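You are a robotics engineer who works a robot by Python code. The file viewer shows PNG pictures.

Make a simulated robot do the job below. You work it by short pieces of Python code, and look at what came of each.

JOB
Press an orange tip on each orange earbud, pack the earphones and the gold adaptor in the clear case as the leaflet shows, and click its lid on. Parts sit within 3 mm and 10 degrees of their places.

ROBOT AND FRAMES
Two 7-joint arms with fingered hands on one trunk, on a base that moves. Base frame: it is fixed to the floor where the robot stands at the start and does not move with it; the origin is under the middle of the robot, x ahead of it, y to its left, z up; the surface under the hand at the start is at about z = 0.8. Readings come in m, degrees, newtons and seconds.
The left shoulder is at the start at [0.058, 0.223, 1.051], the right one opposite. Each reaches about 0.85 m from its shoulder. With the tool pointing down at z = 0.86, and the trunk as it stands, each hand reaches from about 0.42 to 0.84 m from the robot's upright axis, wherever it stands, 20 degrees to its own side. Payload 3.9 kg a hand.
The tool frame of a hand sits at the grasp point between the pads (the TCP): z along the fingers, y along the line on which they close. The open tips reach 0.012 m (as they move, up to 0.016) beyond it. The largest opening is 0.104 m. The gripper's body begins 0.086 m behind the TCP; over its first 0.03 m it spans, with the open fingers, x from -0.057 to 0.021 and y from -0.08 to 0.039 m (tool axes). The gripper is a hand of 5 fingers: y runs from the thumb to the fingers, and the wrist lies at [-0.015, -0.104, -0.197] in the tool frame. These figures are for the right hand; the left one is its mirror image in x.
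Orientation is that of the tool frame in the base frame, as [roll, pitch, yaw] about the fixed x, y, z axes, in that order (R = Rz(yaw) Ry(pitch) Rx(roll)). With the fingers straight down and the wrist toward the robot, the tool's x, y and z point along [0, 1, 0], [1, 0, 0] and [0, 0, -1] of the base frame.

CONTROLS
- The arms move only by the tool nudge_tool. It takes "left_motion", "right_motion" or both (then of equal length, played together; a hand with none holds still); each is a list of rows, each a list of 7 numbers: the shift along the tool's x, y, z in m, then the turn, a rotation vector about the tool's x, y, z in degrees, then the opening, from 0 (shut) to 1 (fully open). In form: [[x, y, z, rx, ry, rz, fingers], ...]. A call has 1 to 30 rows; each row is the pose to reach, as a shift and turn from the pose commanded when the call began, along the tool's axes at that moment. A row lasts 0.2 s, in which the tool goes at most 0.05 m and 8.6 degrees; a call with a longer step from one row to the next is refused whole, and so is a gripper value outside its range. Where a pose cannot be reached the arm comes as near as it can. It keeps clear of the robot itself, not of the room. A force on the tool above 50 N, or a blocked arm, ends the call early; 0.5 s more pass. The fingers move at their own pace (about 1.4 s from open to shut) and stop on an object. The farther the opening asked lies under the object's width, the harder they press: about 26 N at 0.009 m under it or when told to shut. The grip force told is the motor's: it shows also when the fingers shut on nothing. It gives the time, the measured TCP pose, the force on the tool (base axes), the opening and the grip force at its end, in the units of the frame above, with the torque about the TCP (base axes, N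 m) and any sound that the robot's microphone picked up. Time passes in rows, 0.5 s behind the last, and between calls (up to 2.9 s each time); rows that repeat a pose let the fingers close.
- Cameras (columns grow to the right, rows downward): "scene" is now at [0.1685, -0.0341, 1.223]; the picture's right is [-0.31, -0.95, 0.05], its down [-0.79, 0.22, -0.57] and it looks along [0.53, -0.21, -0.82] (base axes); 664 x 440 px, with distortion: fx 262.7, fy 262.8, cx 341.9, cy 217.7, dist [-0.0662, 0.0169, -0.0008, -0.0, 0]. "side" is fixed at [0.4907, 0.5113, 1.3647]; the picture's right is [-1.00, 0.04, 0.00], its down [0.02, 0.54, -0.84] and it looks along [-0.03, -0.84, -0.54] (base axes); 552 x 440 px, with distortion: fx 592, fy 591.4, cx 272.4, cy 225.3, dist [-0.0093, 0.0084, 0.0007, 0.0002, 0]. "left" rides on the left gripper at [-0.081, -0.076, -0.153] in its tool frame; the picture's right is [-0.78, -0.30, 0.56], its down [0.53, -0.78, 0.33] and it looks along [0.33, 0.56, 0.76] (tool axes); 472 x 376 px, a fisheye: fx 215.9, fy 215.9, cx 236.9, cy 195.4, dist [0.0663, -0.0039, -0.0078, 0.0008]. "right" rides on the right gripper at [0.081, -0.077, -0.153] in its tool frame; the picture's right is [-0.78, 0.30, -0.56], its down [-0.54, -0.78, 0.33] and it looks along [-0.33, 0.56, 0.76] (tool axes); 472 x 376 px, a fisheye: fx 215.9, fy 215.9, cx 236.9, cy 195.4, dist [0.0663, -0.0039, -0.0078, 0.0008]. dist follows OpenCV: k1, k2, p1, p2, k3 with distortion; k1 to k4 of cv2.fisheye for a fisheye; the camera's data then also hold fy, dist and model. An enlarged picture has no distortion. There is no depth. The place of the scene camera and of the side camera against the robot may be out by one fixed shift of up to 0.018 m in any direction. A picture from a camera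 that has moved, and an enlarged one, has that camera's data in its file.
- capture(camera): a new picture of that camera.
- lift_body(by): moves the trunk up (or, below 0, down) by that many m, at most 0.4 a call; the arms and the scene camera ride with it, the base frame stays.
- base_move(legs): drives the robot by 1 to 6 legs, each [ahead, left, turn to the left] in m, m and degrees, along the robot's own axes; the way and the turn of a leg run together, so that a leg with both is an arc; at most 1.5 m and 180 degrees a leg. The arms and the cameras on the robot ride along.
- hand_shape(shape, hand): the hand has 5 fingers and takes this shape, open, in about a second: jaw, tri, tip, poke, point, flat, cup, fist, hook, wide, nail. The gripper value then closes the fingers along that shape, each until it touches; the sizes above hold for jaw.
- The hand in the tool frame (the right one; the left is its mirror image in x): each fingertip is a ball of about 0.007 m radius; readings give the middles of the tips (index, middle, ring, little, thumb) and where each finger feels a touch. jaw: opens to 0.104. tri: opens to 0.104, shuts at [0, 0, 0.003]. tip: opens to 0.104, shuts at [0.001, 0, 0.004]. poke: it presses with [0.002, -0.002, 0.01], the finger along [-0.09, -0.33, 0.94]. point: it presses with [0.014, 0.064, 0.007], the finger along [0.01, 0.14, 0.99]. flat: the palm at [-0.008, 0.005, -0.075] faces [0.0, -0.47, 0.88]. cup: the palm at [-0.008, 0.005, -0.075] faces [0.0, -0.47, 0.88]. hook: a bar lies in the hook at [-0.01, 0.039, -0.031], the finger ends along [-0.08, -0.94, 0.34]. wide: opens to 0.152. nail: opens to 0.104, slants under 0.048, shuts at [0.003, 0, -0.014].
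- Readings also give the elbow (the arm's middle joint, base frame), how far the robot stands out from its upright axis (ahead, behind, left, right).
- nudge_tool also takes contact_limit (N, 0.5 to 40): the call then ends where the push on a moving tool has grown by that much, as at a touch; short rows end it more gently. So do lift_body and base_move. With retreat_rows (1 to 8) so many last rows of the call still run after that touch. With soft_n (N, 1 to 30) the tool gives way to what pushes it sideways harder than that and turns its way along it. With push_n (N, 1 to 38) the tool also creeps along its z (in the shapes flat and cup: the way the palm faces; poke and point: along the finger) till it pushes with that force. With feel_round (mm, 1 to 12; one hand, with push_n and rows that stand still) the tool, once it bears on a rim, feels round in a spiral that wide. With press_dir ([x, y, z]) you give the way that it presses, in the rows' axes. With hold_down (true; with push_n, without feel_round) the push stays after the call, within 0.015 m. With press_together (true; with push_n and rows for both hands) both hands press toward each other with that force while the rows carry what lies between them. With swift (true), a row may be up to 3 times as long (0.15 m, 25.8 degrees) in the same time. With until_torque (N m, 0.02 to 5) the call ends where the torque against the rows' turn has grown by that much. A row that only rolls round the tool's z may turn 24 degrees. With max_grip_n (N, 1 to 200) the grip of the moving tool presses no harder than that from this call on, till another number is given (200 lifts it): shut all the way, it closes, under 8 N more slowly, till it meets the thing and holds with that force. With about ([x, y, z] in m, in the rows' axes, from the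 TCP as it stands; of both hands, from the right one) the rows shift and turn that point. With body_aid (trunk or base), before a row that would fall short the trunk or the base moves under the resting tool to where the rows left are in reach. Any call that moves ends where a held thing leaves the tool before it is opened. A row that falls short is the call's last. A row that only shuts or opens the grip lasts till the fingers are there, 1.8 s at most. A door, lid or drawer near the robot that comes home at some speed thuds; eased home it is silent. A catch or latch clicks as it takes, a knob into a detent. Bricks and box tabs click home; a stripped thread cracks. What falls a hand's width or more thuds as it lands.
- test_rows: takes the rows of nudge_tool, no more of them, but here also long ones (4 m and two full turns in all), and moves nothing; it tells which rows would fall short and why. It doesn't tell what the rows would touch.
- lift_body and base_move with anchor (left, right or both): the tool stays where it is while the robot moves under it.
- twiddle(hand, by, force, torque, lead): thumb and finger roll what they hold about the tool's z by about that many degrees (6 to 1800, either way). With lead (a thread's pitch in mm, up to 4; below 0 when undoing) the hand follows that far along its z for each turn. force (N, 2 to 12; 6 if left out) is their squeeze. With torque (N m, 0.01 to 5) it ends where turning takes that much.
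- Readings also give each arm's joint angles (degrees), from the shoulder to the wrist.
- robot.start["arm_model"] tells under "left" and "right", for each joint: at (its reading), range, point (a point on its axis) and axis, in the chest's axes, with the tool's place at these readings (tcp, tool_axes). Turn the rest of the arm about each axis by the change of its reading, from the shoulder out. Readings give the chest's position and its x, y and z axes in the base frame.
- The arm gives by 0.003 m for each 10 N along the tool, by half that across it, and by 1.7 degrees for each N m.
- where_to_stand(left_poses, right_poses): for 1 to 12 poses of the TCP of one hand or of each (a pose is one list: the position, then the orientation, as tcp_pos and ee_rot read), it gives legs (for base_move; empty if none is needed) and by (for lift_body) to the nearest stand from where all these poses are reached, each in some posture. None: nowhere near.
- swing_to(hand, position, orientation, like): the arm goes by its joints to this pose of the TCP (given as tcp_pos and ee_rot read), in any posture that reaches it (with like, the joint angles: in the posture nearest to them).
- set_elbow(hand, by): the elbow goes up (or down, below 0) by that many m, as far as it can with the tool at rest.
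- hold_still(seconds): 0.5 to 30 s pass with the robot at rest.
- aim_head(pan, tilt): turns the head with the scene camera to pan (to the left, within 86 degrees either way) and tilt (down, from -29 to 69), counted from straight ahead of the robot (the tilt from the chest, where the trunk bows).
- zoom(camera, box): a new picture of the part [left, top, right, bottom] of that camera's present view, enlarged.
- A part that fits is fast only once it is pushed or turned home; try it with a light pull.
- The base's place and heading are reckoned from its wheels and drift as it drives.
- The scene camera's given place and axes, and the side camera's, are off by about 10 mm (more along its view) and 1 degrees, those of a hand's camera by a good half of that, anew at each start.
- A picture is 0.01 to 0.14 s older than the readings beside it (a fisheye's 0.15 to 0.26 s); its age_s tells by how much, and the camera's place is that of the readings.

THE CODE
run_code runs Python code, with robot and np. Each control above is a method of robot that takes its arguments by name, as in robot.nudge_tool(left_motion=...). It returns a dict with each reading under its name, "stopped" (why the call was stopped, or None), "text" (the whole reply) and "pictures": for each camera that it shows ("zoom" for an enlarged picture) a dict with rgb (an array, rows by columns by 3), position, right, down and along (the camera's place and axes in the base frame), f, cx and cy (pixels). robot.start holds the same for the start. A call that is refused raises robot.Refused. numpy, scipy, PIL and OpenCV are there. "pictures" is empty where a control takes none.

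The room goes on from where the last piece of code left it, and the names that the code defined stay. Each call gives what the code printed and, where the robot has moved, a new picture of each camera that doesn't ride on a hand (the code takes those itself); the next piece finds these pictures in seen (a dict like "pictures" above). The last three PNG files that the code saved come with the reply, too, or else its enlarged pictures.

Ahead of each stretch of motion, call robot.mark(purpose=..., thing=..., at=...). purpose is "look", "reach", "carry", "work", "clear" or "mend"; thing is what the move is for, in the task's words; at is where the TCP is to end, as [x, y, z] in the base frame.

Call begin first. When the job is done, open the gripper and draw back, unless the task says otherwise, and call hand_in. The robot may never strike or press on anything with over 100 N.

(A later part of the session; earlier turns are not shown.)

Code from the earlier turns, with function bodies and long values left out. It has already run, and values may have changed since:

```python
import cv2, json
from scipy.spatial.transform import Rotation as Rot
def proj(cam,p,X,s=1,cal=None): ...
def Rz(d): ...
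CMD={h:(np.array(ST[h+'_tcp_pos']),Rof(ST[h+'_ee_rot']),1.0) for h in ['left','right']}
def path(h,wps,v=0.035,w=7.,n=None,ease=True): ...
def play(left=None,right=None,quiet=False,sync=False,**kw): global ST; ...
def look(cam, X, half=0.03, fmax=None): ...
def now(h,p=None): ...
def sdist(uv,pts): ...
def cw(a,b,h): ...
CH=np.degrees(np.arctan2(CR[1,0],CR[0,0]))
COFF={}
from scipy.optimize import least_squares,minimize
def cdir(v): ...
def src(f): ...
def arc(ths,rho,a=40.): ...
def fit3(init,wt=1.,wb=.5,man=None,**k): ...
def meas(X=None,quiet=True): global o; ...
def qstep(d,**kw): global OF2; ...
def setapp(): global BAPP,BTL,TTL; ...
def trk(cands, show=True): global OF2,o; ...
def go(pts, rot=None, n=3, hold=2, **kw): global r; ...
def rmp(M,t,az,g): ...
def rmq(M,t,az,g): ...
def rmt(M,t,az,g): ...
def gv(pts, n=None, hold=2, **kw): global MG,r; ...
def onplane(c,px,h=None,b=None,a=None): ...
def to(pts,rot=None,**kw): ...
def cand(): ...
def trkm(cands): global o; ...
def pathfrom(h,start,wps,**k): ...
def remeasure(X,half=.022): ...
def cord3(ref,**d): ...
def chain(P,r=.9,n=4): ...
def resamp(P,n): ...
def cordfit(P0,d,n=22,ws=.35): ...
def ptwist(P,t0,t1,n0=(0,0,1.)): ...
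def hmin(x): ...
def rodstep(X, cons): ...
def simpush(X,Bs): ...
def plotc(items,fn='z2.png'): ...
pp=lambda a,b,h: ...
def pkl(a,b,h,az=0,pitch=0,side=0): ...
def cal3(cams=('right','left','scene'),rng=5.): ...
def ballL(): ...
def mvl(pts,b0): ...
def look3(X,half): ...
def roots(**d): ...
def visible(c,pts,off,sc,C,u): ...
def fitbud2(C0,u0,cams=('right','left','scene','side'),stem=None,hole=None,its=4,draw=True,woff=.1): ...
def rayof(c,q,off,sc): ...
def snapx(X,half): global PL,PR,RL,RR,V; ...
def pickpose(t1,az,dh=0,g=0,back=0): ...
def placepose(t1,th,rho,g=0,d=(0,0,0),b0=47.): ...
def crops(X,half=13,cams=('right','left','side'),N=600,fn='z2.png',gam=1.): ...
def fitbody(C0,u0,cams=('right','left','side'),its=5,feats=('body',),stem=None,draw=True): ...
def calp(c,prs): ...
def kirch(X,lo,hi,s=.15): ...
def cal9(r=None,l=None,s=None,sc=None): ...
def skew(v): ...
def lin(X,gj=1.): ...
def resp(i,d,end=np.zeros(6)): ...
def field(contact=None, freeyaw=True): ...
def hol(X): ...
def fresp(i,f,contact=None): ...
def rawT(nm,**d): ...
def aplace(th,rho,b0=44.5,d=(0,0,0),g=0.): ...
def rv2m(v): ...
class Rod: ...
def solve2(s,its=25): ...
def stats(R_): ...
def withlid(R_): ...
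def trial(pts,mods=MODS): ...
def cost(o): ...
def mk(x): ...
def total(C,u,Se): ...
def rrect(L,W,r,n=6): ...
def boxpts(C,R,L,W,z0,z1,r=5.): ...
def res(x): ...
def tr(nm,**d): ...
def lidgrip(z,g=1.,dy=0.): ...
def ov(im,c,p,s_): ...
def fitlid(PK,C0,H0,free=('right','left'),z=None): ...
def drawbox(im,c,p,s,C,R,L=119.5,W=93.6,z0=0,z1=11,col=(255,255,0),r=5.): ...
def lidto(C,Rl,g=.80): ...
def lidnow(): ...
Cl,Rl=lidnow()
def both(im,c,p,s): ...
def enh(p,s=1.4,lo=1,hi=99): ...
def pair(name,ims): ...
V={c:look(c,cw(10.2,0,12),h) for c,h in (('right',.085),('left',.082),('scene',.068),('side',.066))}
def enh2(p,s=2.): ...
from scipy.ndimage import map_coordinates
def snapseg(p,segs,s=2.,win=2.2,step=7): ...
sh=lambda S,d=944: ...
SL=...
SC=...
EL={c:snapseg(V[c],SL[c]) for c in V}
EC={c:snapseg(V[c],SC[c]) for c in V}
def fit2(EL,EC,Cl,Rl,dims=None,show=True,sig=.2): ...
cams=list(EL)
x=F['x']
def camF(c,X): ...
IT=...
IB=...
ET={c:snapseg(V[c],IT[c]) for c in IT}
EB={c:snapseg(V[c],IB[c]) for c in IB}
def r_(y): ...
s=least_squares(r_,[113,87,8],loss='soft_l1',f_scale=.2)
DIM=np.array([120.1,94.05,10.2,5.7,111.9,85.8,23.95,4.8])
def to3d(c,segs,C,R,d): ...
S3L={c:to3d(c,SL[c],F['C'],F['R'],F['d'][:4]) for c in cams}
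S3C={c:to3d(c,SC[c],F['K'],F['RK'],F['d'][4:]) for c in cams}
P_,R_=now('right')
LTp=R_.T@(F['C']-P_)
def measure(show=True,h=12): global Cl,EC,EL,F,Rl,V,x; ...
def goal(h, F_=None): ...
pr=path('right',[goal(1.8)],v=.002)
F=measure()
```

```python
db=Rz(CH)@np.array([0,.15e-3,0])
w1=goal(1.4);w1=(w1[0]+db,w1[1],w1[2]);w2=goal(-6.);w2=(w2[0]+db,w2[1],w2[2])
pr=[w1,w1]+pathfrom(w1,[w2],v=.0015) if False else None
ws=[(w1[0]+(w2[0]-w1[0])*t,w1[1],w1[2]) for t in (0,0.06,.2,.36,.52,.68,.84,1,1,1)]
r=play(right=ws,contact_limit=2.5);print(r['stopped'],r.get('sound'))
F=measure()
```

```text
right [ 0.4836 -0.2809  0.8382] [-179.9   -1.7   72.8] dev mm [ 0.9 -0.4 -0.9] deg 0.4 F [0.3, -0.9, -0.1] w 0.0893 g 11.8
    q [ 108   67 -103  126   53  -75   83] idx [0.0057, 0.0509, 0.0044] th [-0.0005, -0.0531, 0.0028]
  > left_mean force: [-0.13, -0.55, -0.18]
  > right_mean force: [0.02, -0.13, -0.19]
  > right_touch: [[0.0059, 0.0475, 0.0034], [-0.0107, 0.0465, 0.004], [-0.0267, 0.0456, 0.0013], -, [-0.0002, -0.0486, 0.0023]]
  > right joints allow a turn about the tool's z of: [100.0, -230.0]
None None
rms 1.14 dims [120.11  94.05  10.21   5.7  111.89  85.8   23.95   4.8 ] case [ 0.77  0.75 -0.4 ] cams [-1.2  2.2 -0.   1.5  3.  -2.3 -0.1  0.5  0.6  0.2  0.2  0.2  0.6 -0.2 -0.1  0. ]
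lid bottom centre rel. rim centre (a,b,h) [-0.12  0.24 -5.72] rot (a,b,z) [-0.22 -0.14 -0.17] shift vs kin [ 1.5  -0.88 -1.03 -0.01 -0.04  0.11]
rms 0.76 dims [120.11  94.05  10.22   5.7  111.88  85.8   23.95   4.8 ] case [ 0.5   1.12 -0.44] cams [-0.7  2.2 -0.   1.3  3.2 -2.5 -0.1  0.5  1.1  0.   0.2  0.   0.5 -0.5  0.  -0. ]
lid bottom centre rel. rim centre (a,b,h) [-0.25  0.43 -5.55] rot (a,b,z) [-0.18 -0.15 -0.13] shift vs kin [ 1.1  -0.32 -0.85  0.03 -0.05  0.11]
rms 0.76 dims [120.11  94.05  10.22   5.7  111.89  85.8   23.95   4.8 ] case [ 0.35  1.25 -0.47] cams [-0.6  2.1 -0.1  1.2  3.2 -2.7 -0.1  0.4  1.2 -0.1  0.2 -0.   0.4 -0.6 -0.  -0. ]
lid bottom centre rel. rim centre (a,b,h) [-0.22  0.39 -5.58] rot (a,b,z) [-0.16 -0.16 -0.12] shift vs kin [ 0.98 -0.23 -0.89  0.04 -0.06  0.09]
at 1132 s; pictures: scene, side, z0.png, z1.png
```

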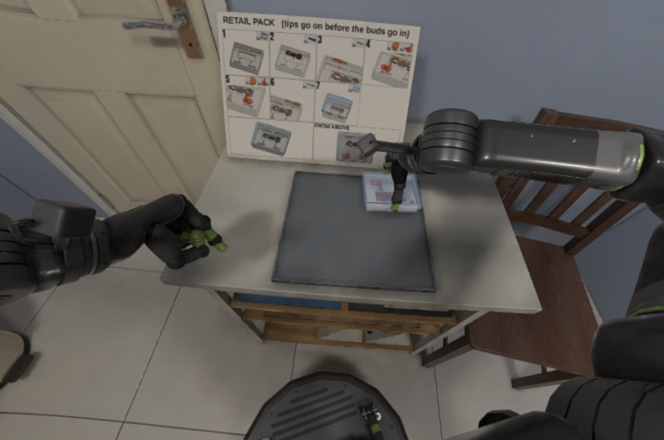

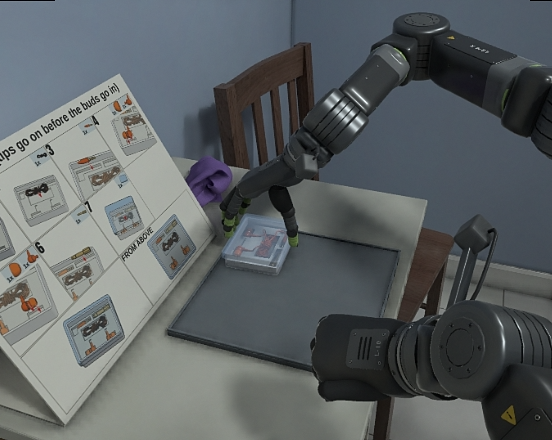

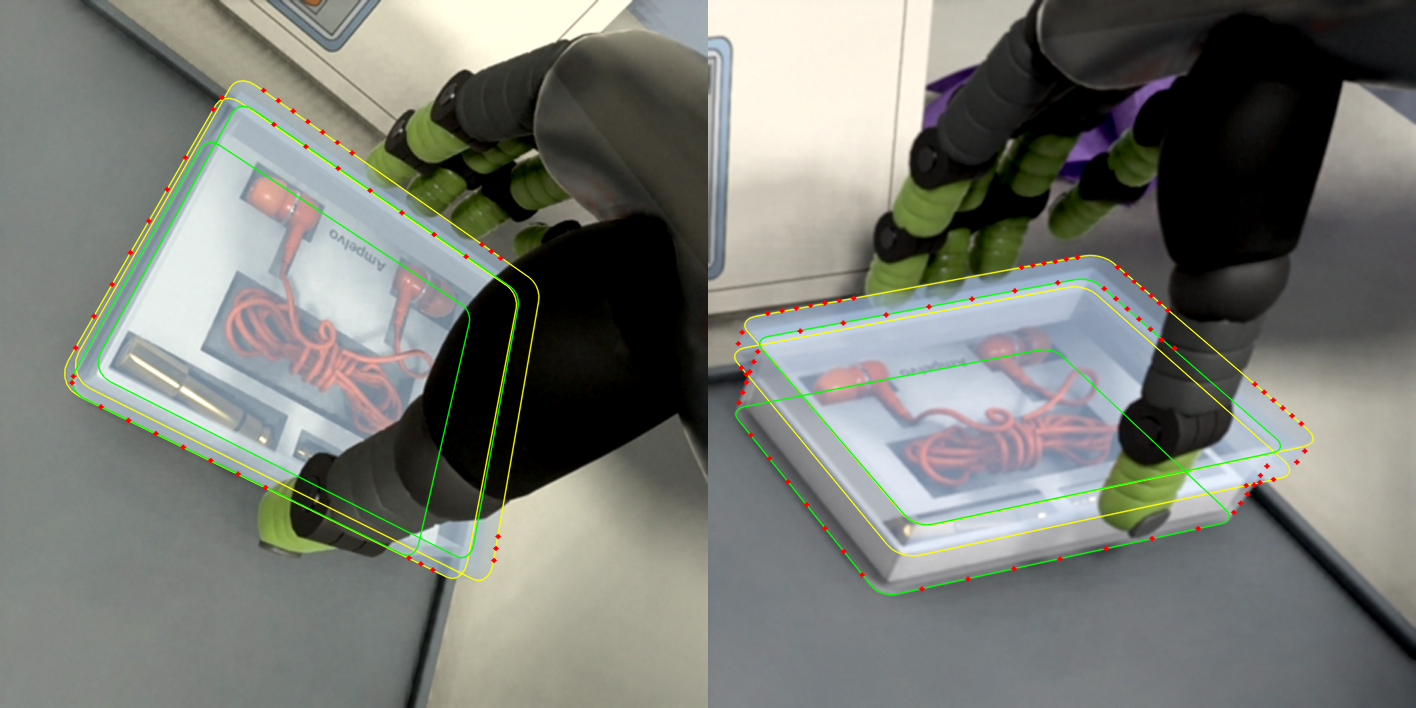

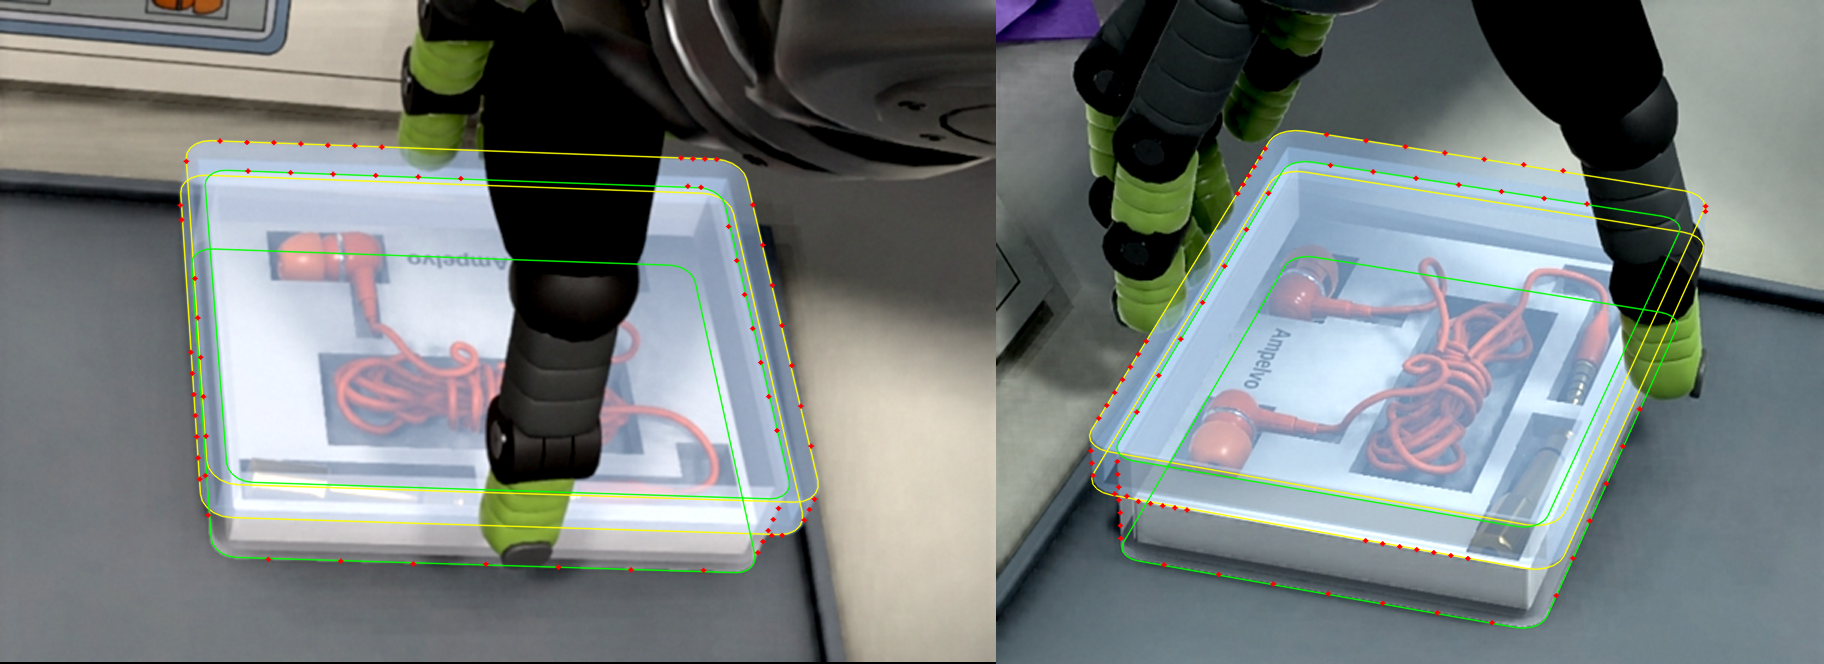

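```python
P,R,g=CMD['right']
robot.mark(purpose='work',thing='lid',at=list(map(float,P-[0,0,.0025])))
r=play(right=[(P,R,.80)]*8,push_n=14,press_dir=list(map(float,R.T@[0,0,-1.])),max_grip_n=20,sync=True)
print(r['text'][:400]);print([ (k,r[k]) for k in r if 'sound' in k or 'heard' in k])
F=measure()
```

```text
right [ 0.4847 -0.28    0.8347] [179.9  -1.8  72.8] dev mm [0. 0. 0.] deg 0.0 F [-1.7, -0.3, 12.6] w 0.0887 g 16.1
    q [ 107   66 -103  125   52  -75   84] idx [0.0057, 0.0509, 0.0044] th [-0.0005, -0.0531, 0.0028]
  > left_mean force: [-0.13, 0.01, -0.08]
  > right_mean force: [-1.4, -0.53, 11.24]
  > right_touch: [[0.0064, 0.0474, 0.0018], [-0.0108, 0.0458, 0.0033], [-0.0275, 0.0461, -0.0002], -, [0.0, -0.0475, 0.0012]]
  > right joints allow a turn about the tool's z of: [100.0, -230.0]
clock: 1133.4
left_tcp_pos: [0.3866, 0.0534, 0.9048]
left_ee_rot: [179.9, 35.1, 73.9]
left_wrist_force: [-0.4, 0.2, 1.0]
left_mean force: [-0.13, 0.01, -0.08]
left_wrist_torque: [0.02, 0.02, 0.02]
left_grip_width: 0.0
left_grasp_force: 0.0
left_shape: poke
left_fingertips: [[-0.0022, -0.0006, 0.0026], [0.0092, -0.0044, -0.0468], [0.0248, -0.0064, -0.0546], [0.038, -0.0086, -0.0602], [-0.0068, -0.0
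[]
rms 2.41 dims [120.1   94.05  10.21   5.7  111.9   85.79  23.96   4.81] case [-0.06  0.05 -0.36] cams [-0.9 -0.2  0.1  0.4  0.8 -1.  -0.2  0.2 -0.3 -0.5 -0.   0.1 -0.7  0.  -0.   0. ]
lid bottom centre rel. rim centre (a,b,h) [ 0.04  0.45 -7.25] rot (a,b,z) [0.18 0.02 0.05] shift vs kin [-1.23 -1.19  1.33  0.24  0.29  0.31]
rms 1.1 dims [120.1   94.05  10.21   5.7  111.9   85.8   23.95   4.8 ] case [ 0.37  0.76 -0.37] cams [-0.3  0.5 -0.1  0.5  1.7 -0.7 -0.2  0.2  0.3 -0.1  0.   0.1 -0.1 -0.3 -0.1 -0.1]
lid bottom centre rel. rim centre (a,b,h) [ 0.    0.35 -7.04] rot (a,b,z) [0.17 0.14 0.06] shift vs kin [-0.83 -0.57  1.53  0.23  0.41  0.3 ]
rms 0.61 dims [120.11  94.06  10.21   5.7  111.89  85.79  23.95   4.8 ] case [ 0.85  0.77 -0.47] cams [-0.4  1.  -0.2  0.7  2.  -0.2 -0.2  0.2  0.3  0.2  0.   0.1  0.4 -0.2 -0.2 -0. ]
lid bottom centre rel. rim centre (a,b,h) [ 0.01  0.32 -6.97] rot (a,b,z) [0.17 0.13 0.14] shift vs kin [-0.35 -0.6   1.6   0.23  0.4   0.29]
at 1133 s; pictures: scene, side, z0.png, z1.png
```

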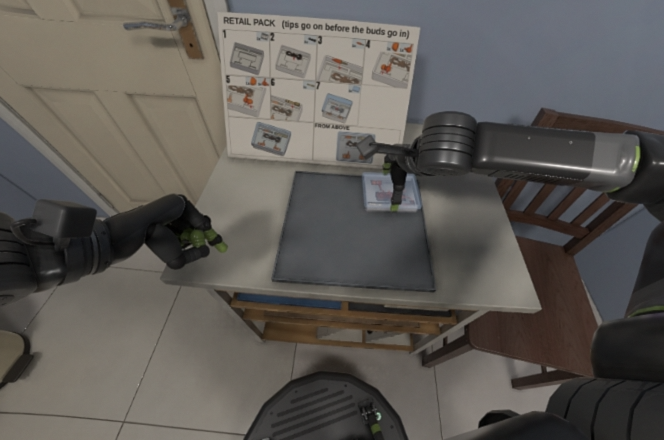

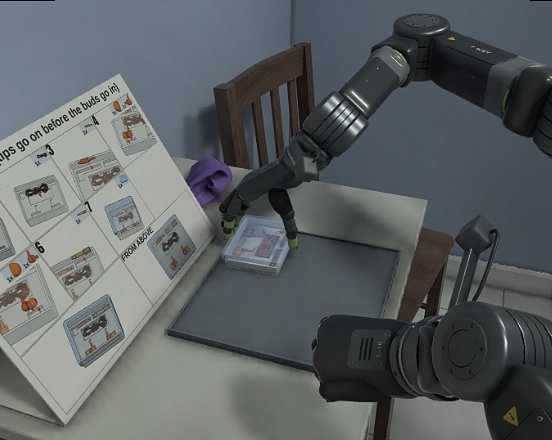

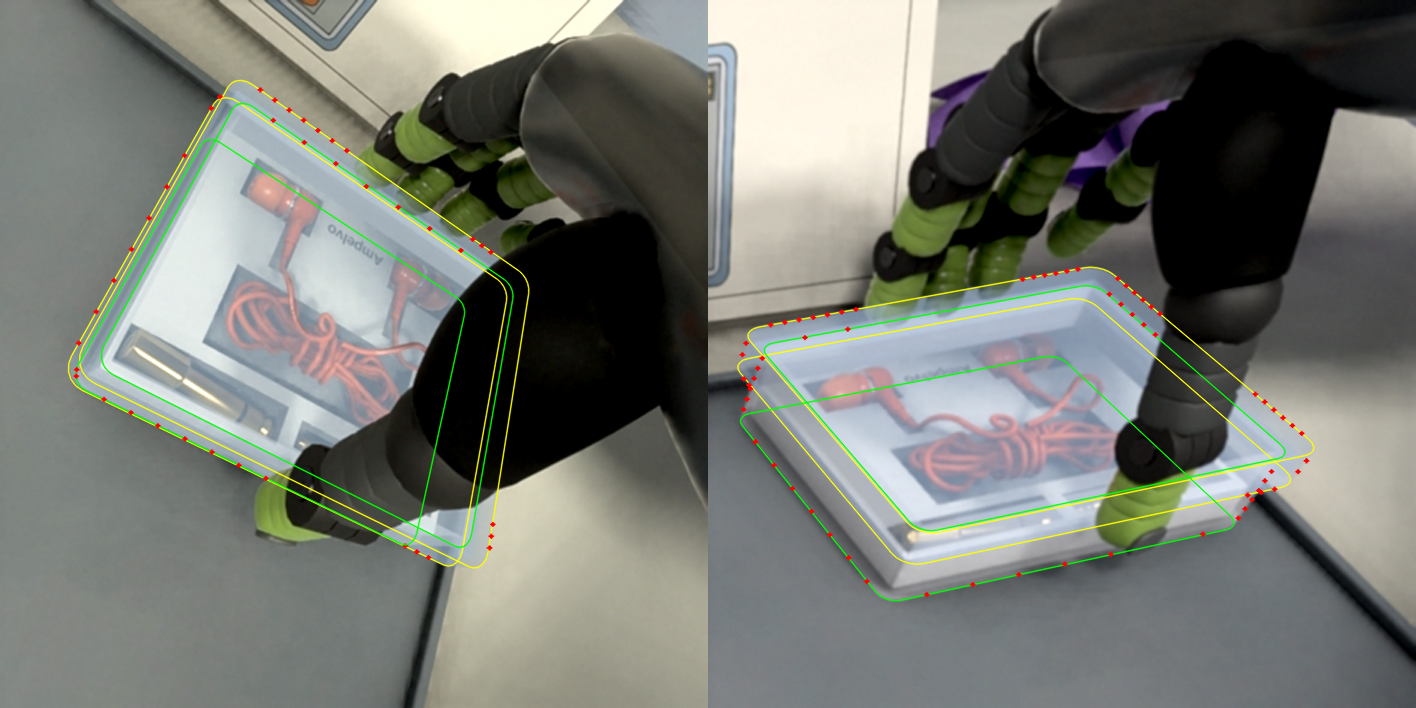

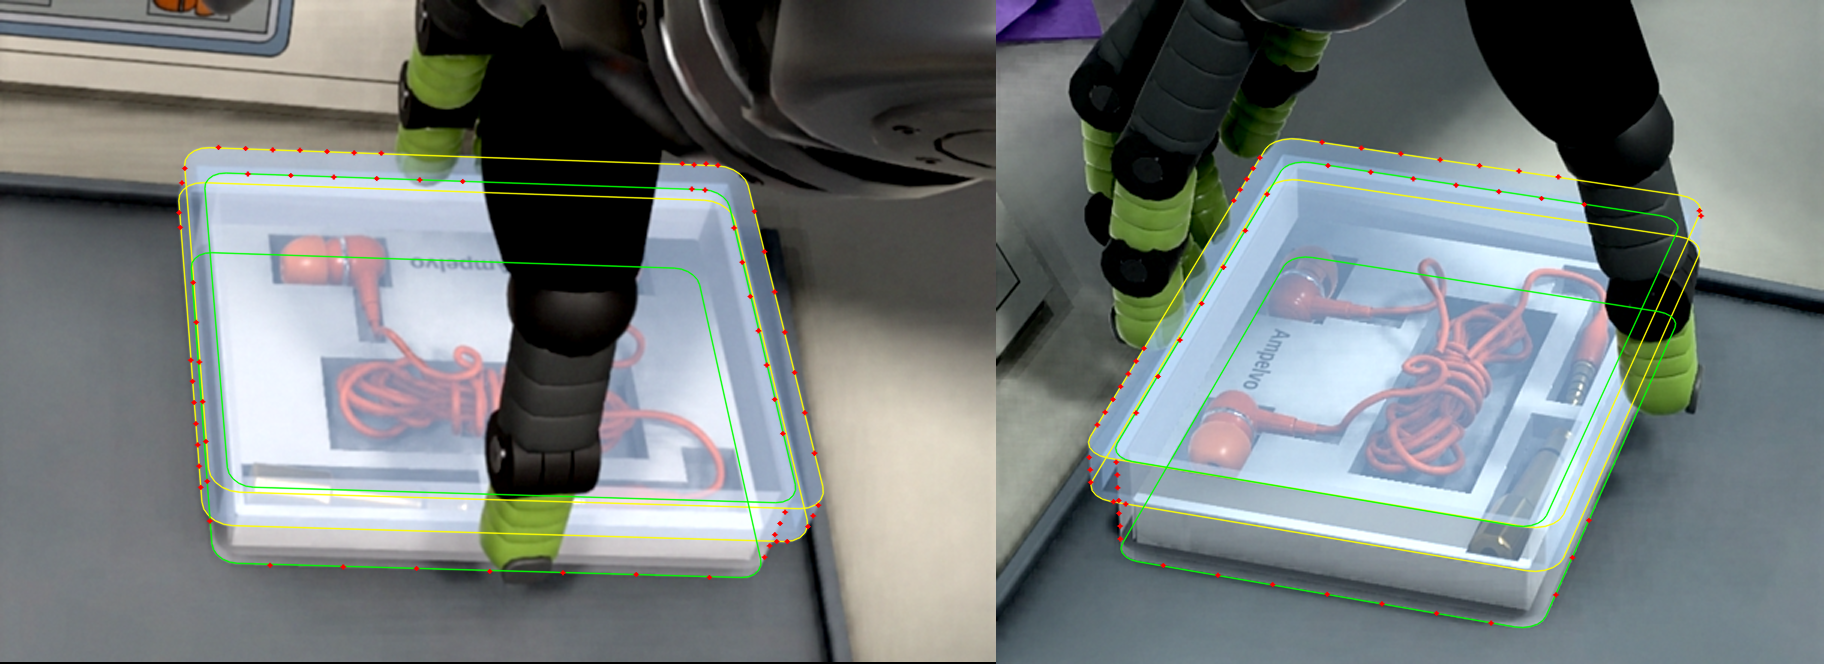

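```python
P,R,g=CMD['right']
r=play(right=[(P,R,.76)]*10,push_n=22,press_dir=list(map(float,R.T@[0,0,-1.])),max_grip_n=28,sync=True)
F=measure()
```

```text
right [ 0.484  -0.2807  0.8323] [179.5  -1.9  73. ] dev mm [0. 0. 0.] deg 0.0 F [-3.4, -0.4, 21.5] w 0.0879 g 25.1
    q [ 106   66 -103  125   51  -74   84] idx [0.0048, 0.051, 0.004] th [-0.001, -0.0518, 0.0038]
  > left_mean force: [-0.17, -0.09, -0.15]
  > right_mean force: [-2.76, -0.58, 21.13]
  > right_touch: [[0.0065, 0.047, 0.0015], [-0.0112, 0.0475, 0.0029], [-0.0278, 0.047, -0.0001], -, [-0.0002, -0.0465, 0.0004]]
  > right joints allow a turn about the tool's z of: [100.0, -230.0]
  > heard: snap
rms 2.91 dims [120.09  94.04  10.19   5.7  111.9   85.81  23.96   4.8 ] case [-1.38  3.   -0.73] cams [ 1.8 -0.2 -1.1 -0.3  2.2 -2.8 -0.4 -0.1  2.  -1.9 -0.7  0.  -1.5 -1.8  0.2 -0.4]
lid bottom centre rel. rim centre (a,b,h) [  0.27  -0.16 -13.31] rot (a,b,z) [-0.06 -0.38  0.06] shift vs kin [-1.35  0.34 -2.45 -0.02  0.28 -0.24]
rms 1.15 dims [120.1   94.04  10.19   5.7  111.9   85.82  23.97   4.8 ] case [-0.12  3.34 -0.49] cams [ 1.4  1.1 -0.9  0.   3.4 -2.1 -0.3  0.1  2.4 -1.1 -0.6  0.1 -0.2 -1.7  0.3 -0.4]
lid bottom centre rel. rim centre (a,b,h) [  0.45  -0.57 -13.61] rot (a,b,z) [-0.07 -0.21 -0.02] shift vs kin [ 0.09  0.27 -2.74 -0.03  0.45 -0.08]
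rms 1.03 dims [120.1   94.04  10.19   5.7  111.9   85.82  23.96   4.8 ] case [ 0.07  2.96 -0.45] cams [ 0.8  1.  -0.9  0.1  3.1 -1.9 -0.3  0.2  2.1 -1.  -0.6 -0.1 -0.1 -1.4  0.2 -0.2]
lid bottom centre rel. rim centre (a,b,h) [  0.5   -0.77 -13.78] rot (a,b,z) [-0.06 -0.32 -0.05] shift vs kin [ 0.33 -0.31 -2.92 -0.02  0.34 -0.06]
at 1136 s; pictures: scene, side, z0.png, z1.png
```

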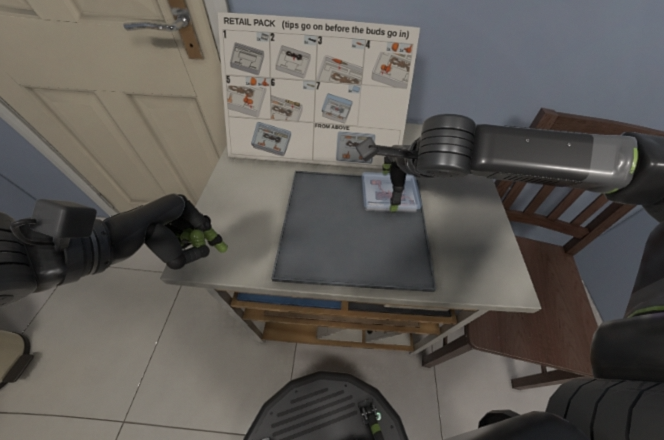

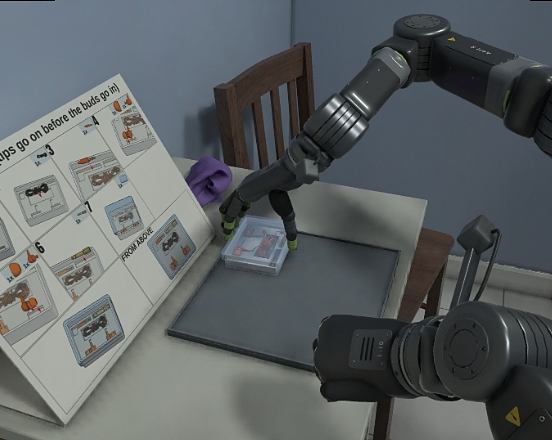

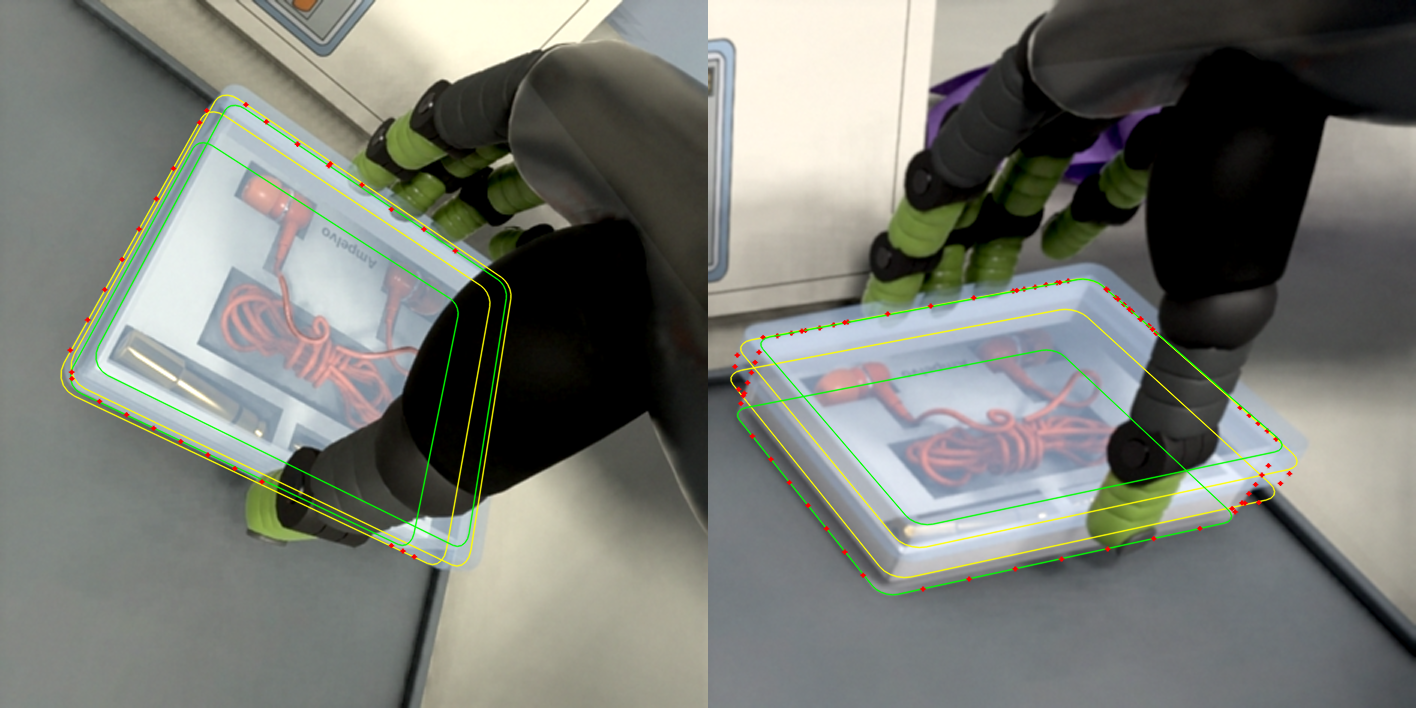

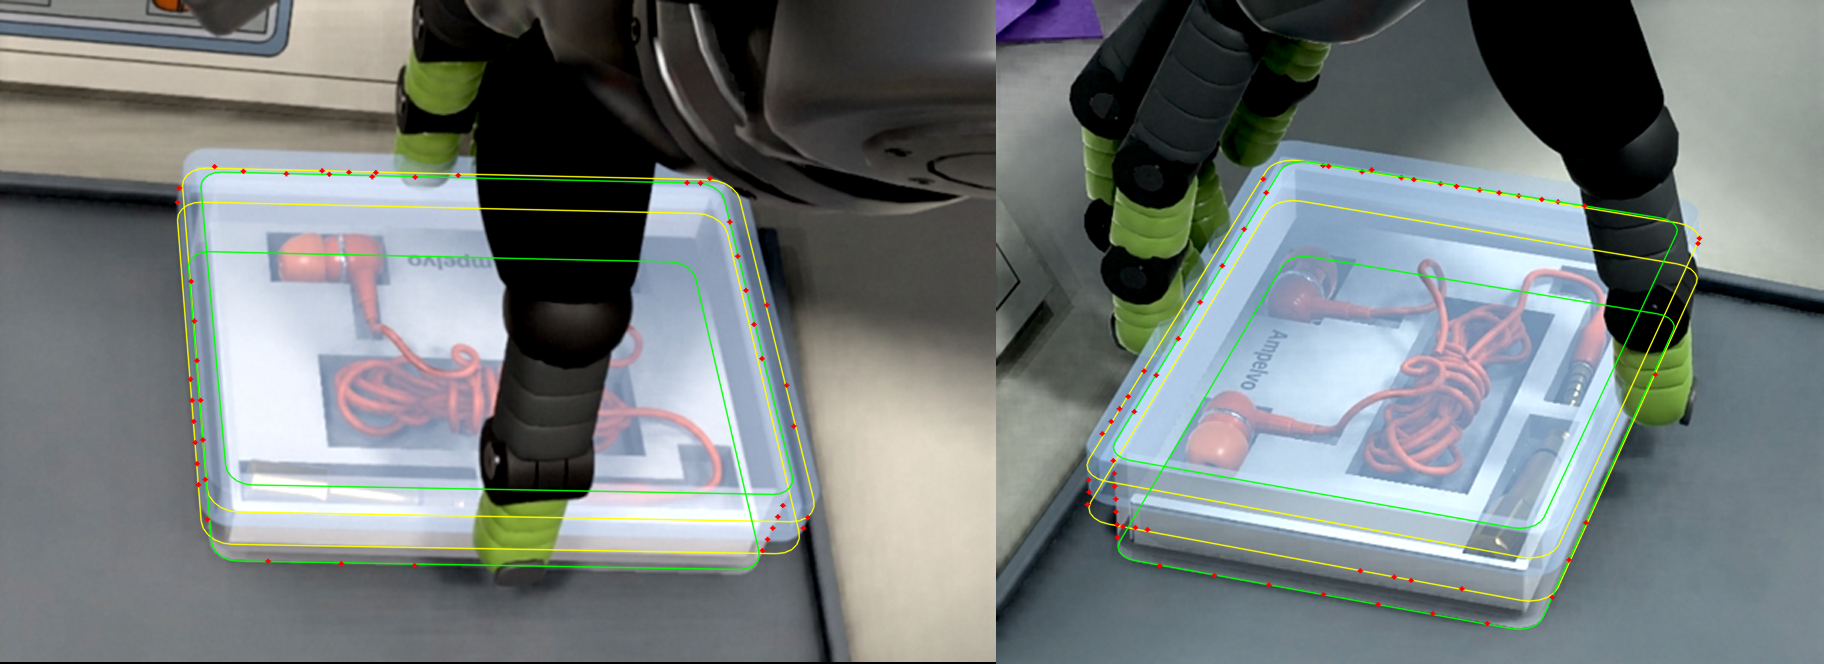

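```python
def measure2(dz=0.,h=-7.6,show=True,new=True,wins=(3.,2.,1.5)):
    global V,F,x,Cl,Rl,EL,EC
    if new: V={c:look(c,cw(10.2,0,12),hh) for c,hh in (('right',.085),('left',.082),('scene',.068),('side',.066))}
    K,RK=Fg['K']+[0,0,dz*1e-3],Fg['RK'];Cl=K+[0,0,(23.95+h)*1e-3];Rl=RK;C,R=Cl,Rl;x=Fg['x']
    for it,win in enumerate(wins):
        def segs(c,S,C,R): return [tuple(((camF(c,C+s_@R.T*1e-3)[0]+.5)*2-.5).ravel()) for s_ in S]
        EL={c:snapseg(V[c],segs(c,S3L[c],C,R),win=win) for c in cams};EC={c:snapseg(V[c],segs(c,S3C[c],K,RK),win=win) for c in cams}
        F=fit2(EL,EC,Cl,Rl,DIM,show=show and it==len(wins)-1);x=F['x'];C,R,K,RK=F['C'],F['R'],F['K'],F['RK']
    return F
Fg=dict(K=cw(10.2+.6,1.6,-11.8),RK=Rz(CH-90-.47),x=np.r_[np.zeros(17),[-0.4,1.,-0.2,0.7,2.6,-1.4,-0.2,0.2,0.6,0.1,0.,0.1,0.4,-0.2,-0.2,0.]])
F=measure2()
print(now('right')[0])
```

```text
rms 1.05 dims [120.11  94.05  10.2    5.7  111.89  85.8   23.95   4.8 ] case [ 0.38  2.12 -0.48] cams [ 0.1  1.3 -0.3  0.5  2.5 -1.5 -0.3  0.3  1.3 -0.4  0.   0.1 -0.1 -1.  -0.1 -0.2]
lid bottom centre rel. rim centre (a,b,h) [-0.08  0.05 -7.72] rot (a,b,z) [ 0.24 -0.06  0.18] shift vs kin [-0.3   0.57 -0.11  0.24 -0.06  0.16]
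rms 0.74 dims [120.11  94.05  10.21   5.7  111.89  85.8   23.95   4.81] case [ 0.36  1.63 -0.38] cams [-0.2  1.  -0.2  0.7  2.  -1.4 -0.2  0.3  0.8 -0.5  0.1  0.  -0.3 -0.6  0.1 -0.1]
lid bottom centre rel. rim centre (a,b,h) [ 0.05  0.03 -7.96] rot (a,b,z) [-0.06 -0.12  0.02] shift vs kin [-0.19  0.06 -0.36 -0.06 -0.12  0.11]
rms 0.64 dims [120.11  94.05  10.21   5.7  111.89  85.8   23.95   4.8 ] case [ 0.27  1.83 -0.4 ] cams [-0.1  1.1 -0.2  0.6  2.1 -1.4 -0.2  0.3  1.  -0.5  0.1  0.  -0.3 -0.8 -0.  -0.1]
lid bottom centre rel. rim centre (a,b,h) [ 0.01  0.04 -7.87] rot (a,b,z) [-0.01 -0.07  0.05] shift vs kin [-0.31  0.27 -0.27 -0.01 -0.07  0.12]
[ 0.4843 -0.2794  0.8334]
at 1136 s; pictures: z0.png, z1.png
```

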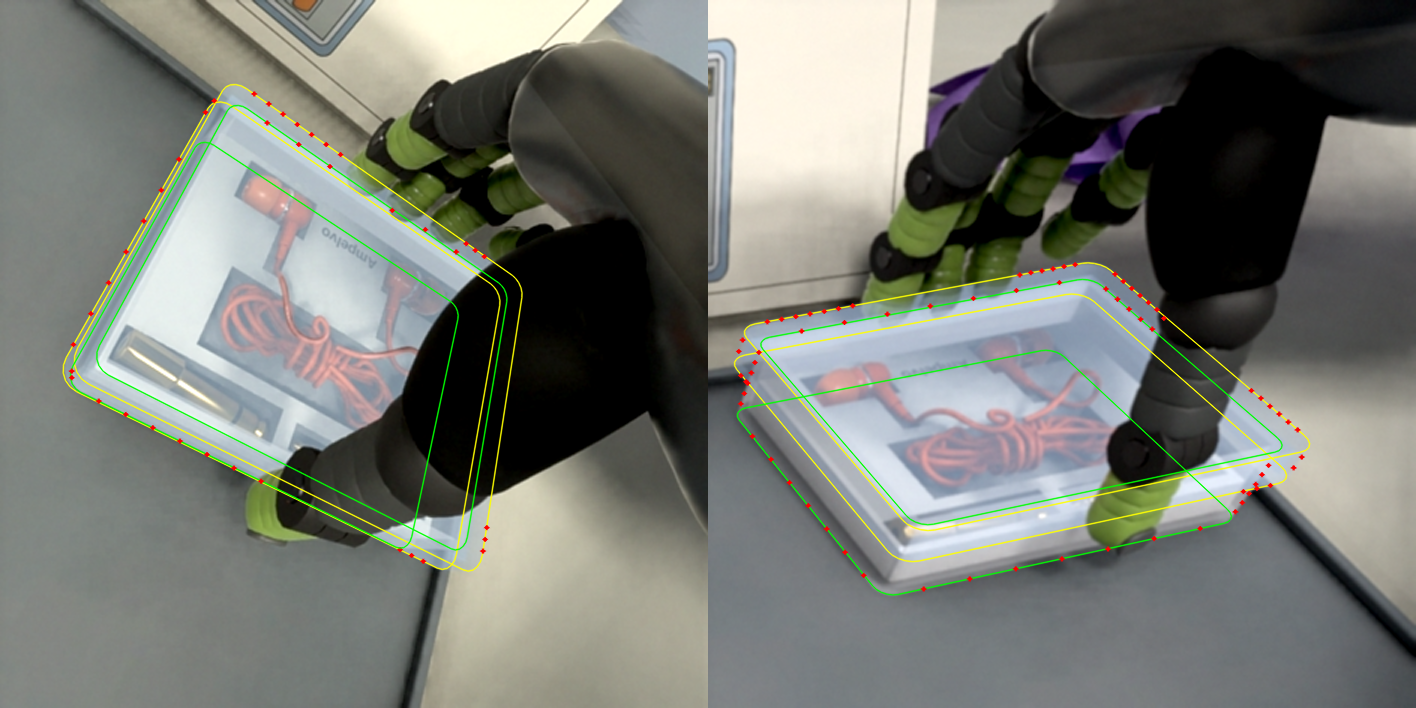

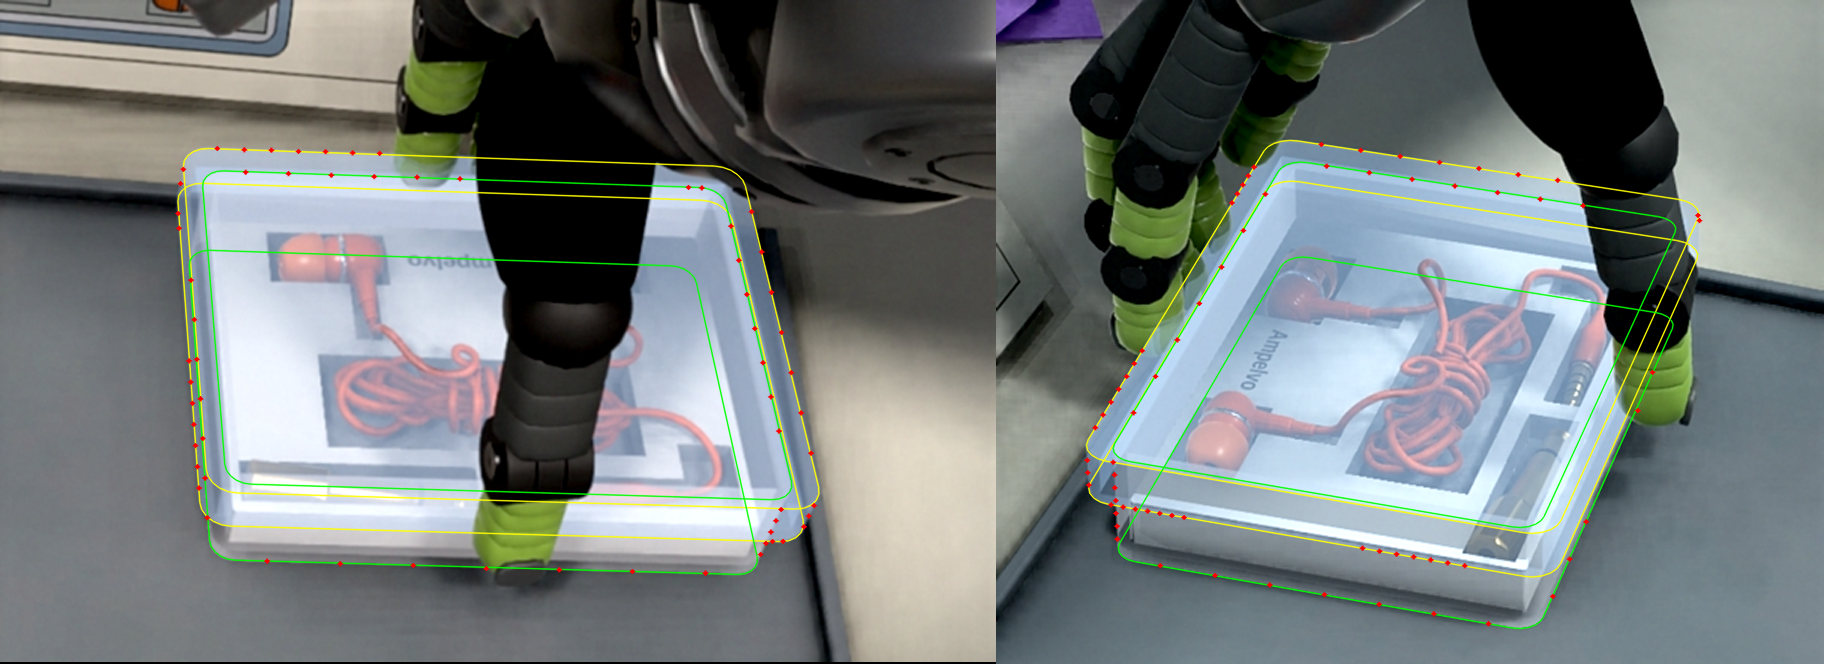

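```python
Fs=F;P,R,g=CMD['right'];Pseat=P.copy();zs=now('right')[0][2]
robot.mark(purpose='work',thing='lid',at=list(map(float,P+[0,0,.005])))
r=play(right=[(P+[0,0,z*1e-3],R,g) for z in (2,4,6,7.5,9,10,10,10)])
print('rise',(now('right')[0][2]-zs)*1e3)
V={c:look(c,cw(10.2,0,12),hh) for c,hh in (('right',.085),('left',.082),('scene',.068),('side',.066))}
pair('z0.png',[enh2(V['right'],1.5),enh2(V['left'],1.5)]);pair('z1.png',[enh2(V['scene'],1.5),enh2(V['side'],1.5)])
```

```text
right [ 0.4839 -0.2799  0.8339] [-179.9   -1.7   72.9] dev mm [0. 0. 0.] deg 0.0 F [-1.4, -0.7, 7.9] w 0.0881 g 26.4
    q [ 107   66 -102  126   52  -75   84] idx [0.0058, 0.0507, 0.0043] th [0.0006, -0.0515, 0.003]
  > left_mean force: [0.01, -0.02, 0.14]
  > right_mean force: [-1.94, -0.19, 7.21]
  > right_touch: [[0.0065, 0.0471, 0.002], [-0.0114, 0.0469, 0.0039], [-0.0267, 0.0471, 0.0006], -, [-0.0006, -0.0467, 0.0013]]
  > right joints allow a turn about the tool's z of: [100.0, -230.0]
rise 1.4635028272611539
at 1138 s; pictures: scene, side, z0.png, z1.png
```

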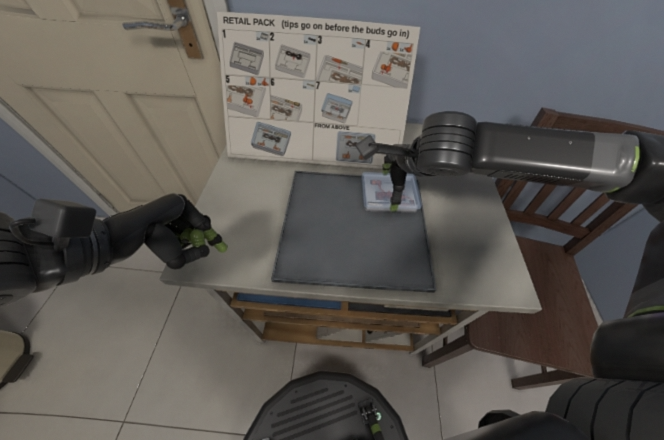

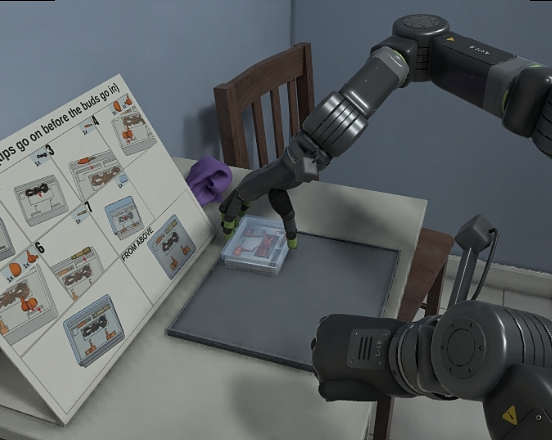

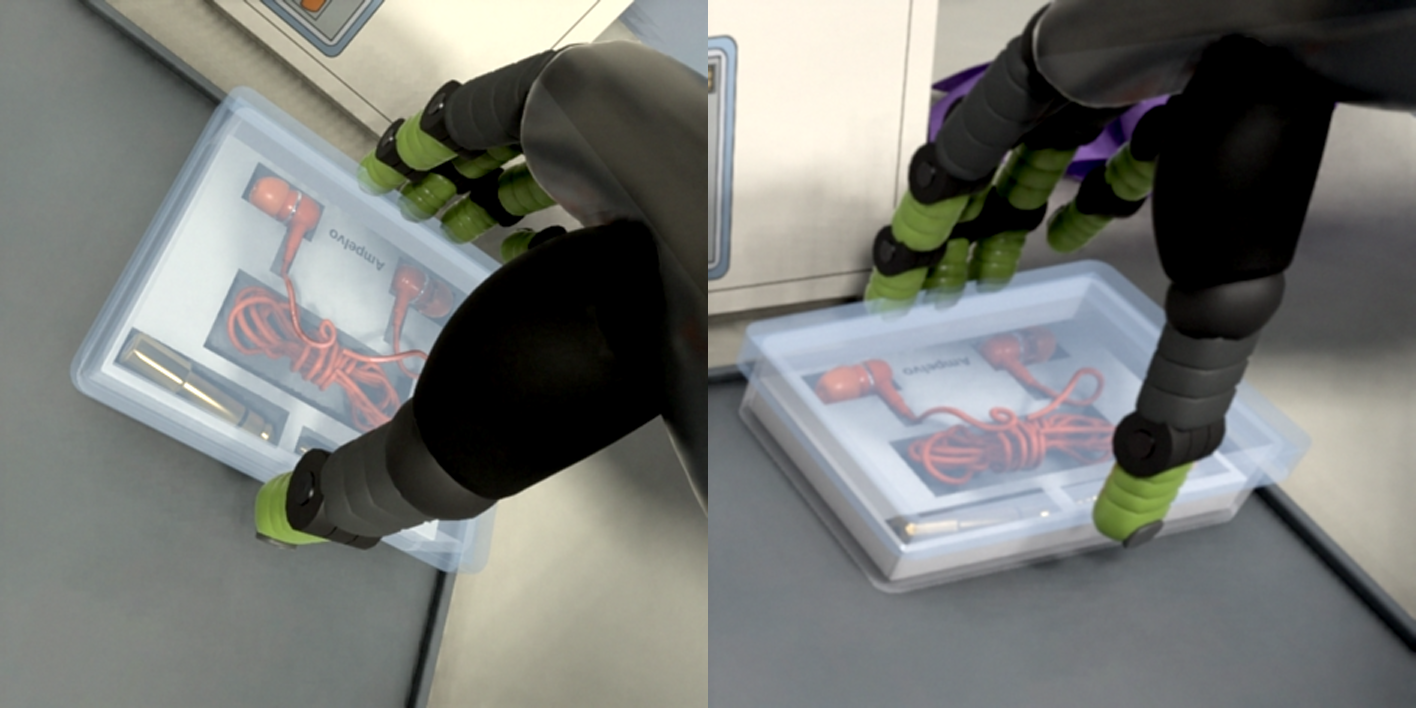

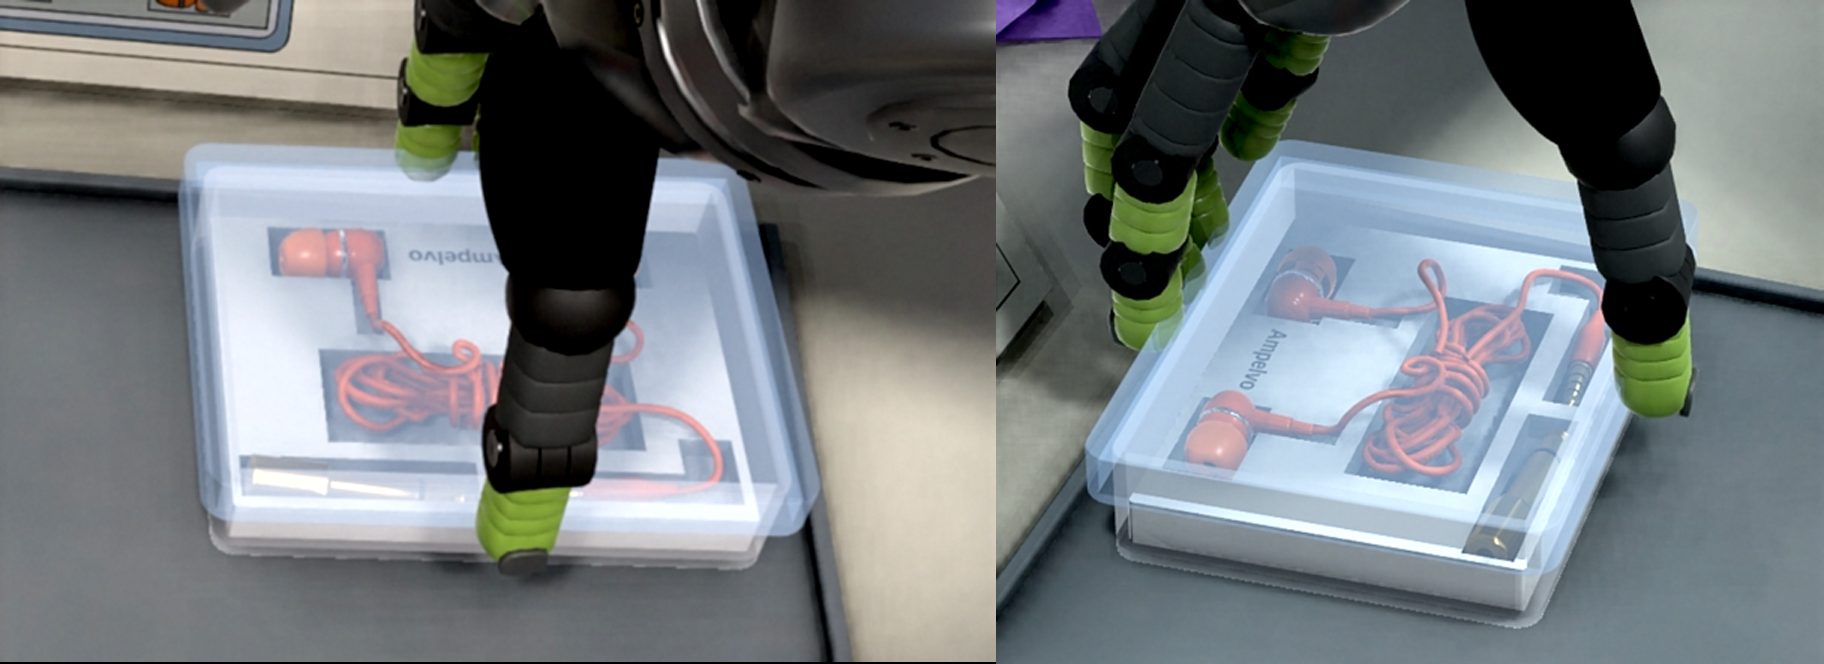

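```python
P,R,g=CMD['right']
r=play(right=[(P+[0,0,z*1e-3],R,g) for z in (2,4,5.5,7,8,9,9,9)])
rise=(now('right')[0][2]-zs)*1e3;print('rise',rise)
V={c:look(c,cw(10.2,0,12),hh) for c,hh in (('right',.085),('left',.082),('scene',.068),('side',.066))}
pair('z0.png',[enh2(V['right'],1.5),enh2(V['left'],1.5)]);pair('z1.png',[enh2(V['scene'],1.5),enh2(V['side'],1.5)])
```

```text
right [ 0.4849 -0.2821  0.8389] [-179.5   -1.6   72.9] dev mm [ 1.  -2.2 -4. ] deg 0.4 F [-0.1, 1.4, -1.4] w 0.0889 g 25.8
    q [ 107   67 -102  125   54  -76   83] idx [0.0059, 0.0521, 0.0033] th [0.0006, -0.0514, 0.0032]
  > left_mean force: [0.1, -0.07, 0.14]
  > right_mean force: [-0.34, -0.45, -1.17]
  > right_touch: [[0.0058, 0.048, 0.003], [-0.011, 0.0479, 0.0042], [-0.0272, 0.047, 0.001], -, [0.0011, -0.0474, 0.002]]
  > right joints allow a turn about the tool's z of: [100.0, -230.0]
rise 5.493797051697169
at 1139 s; pictures: scene, side, z0.png, z1.png
```

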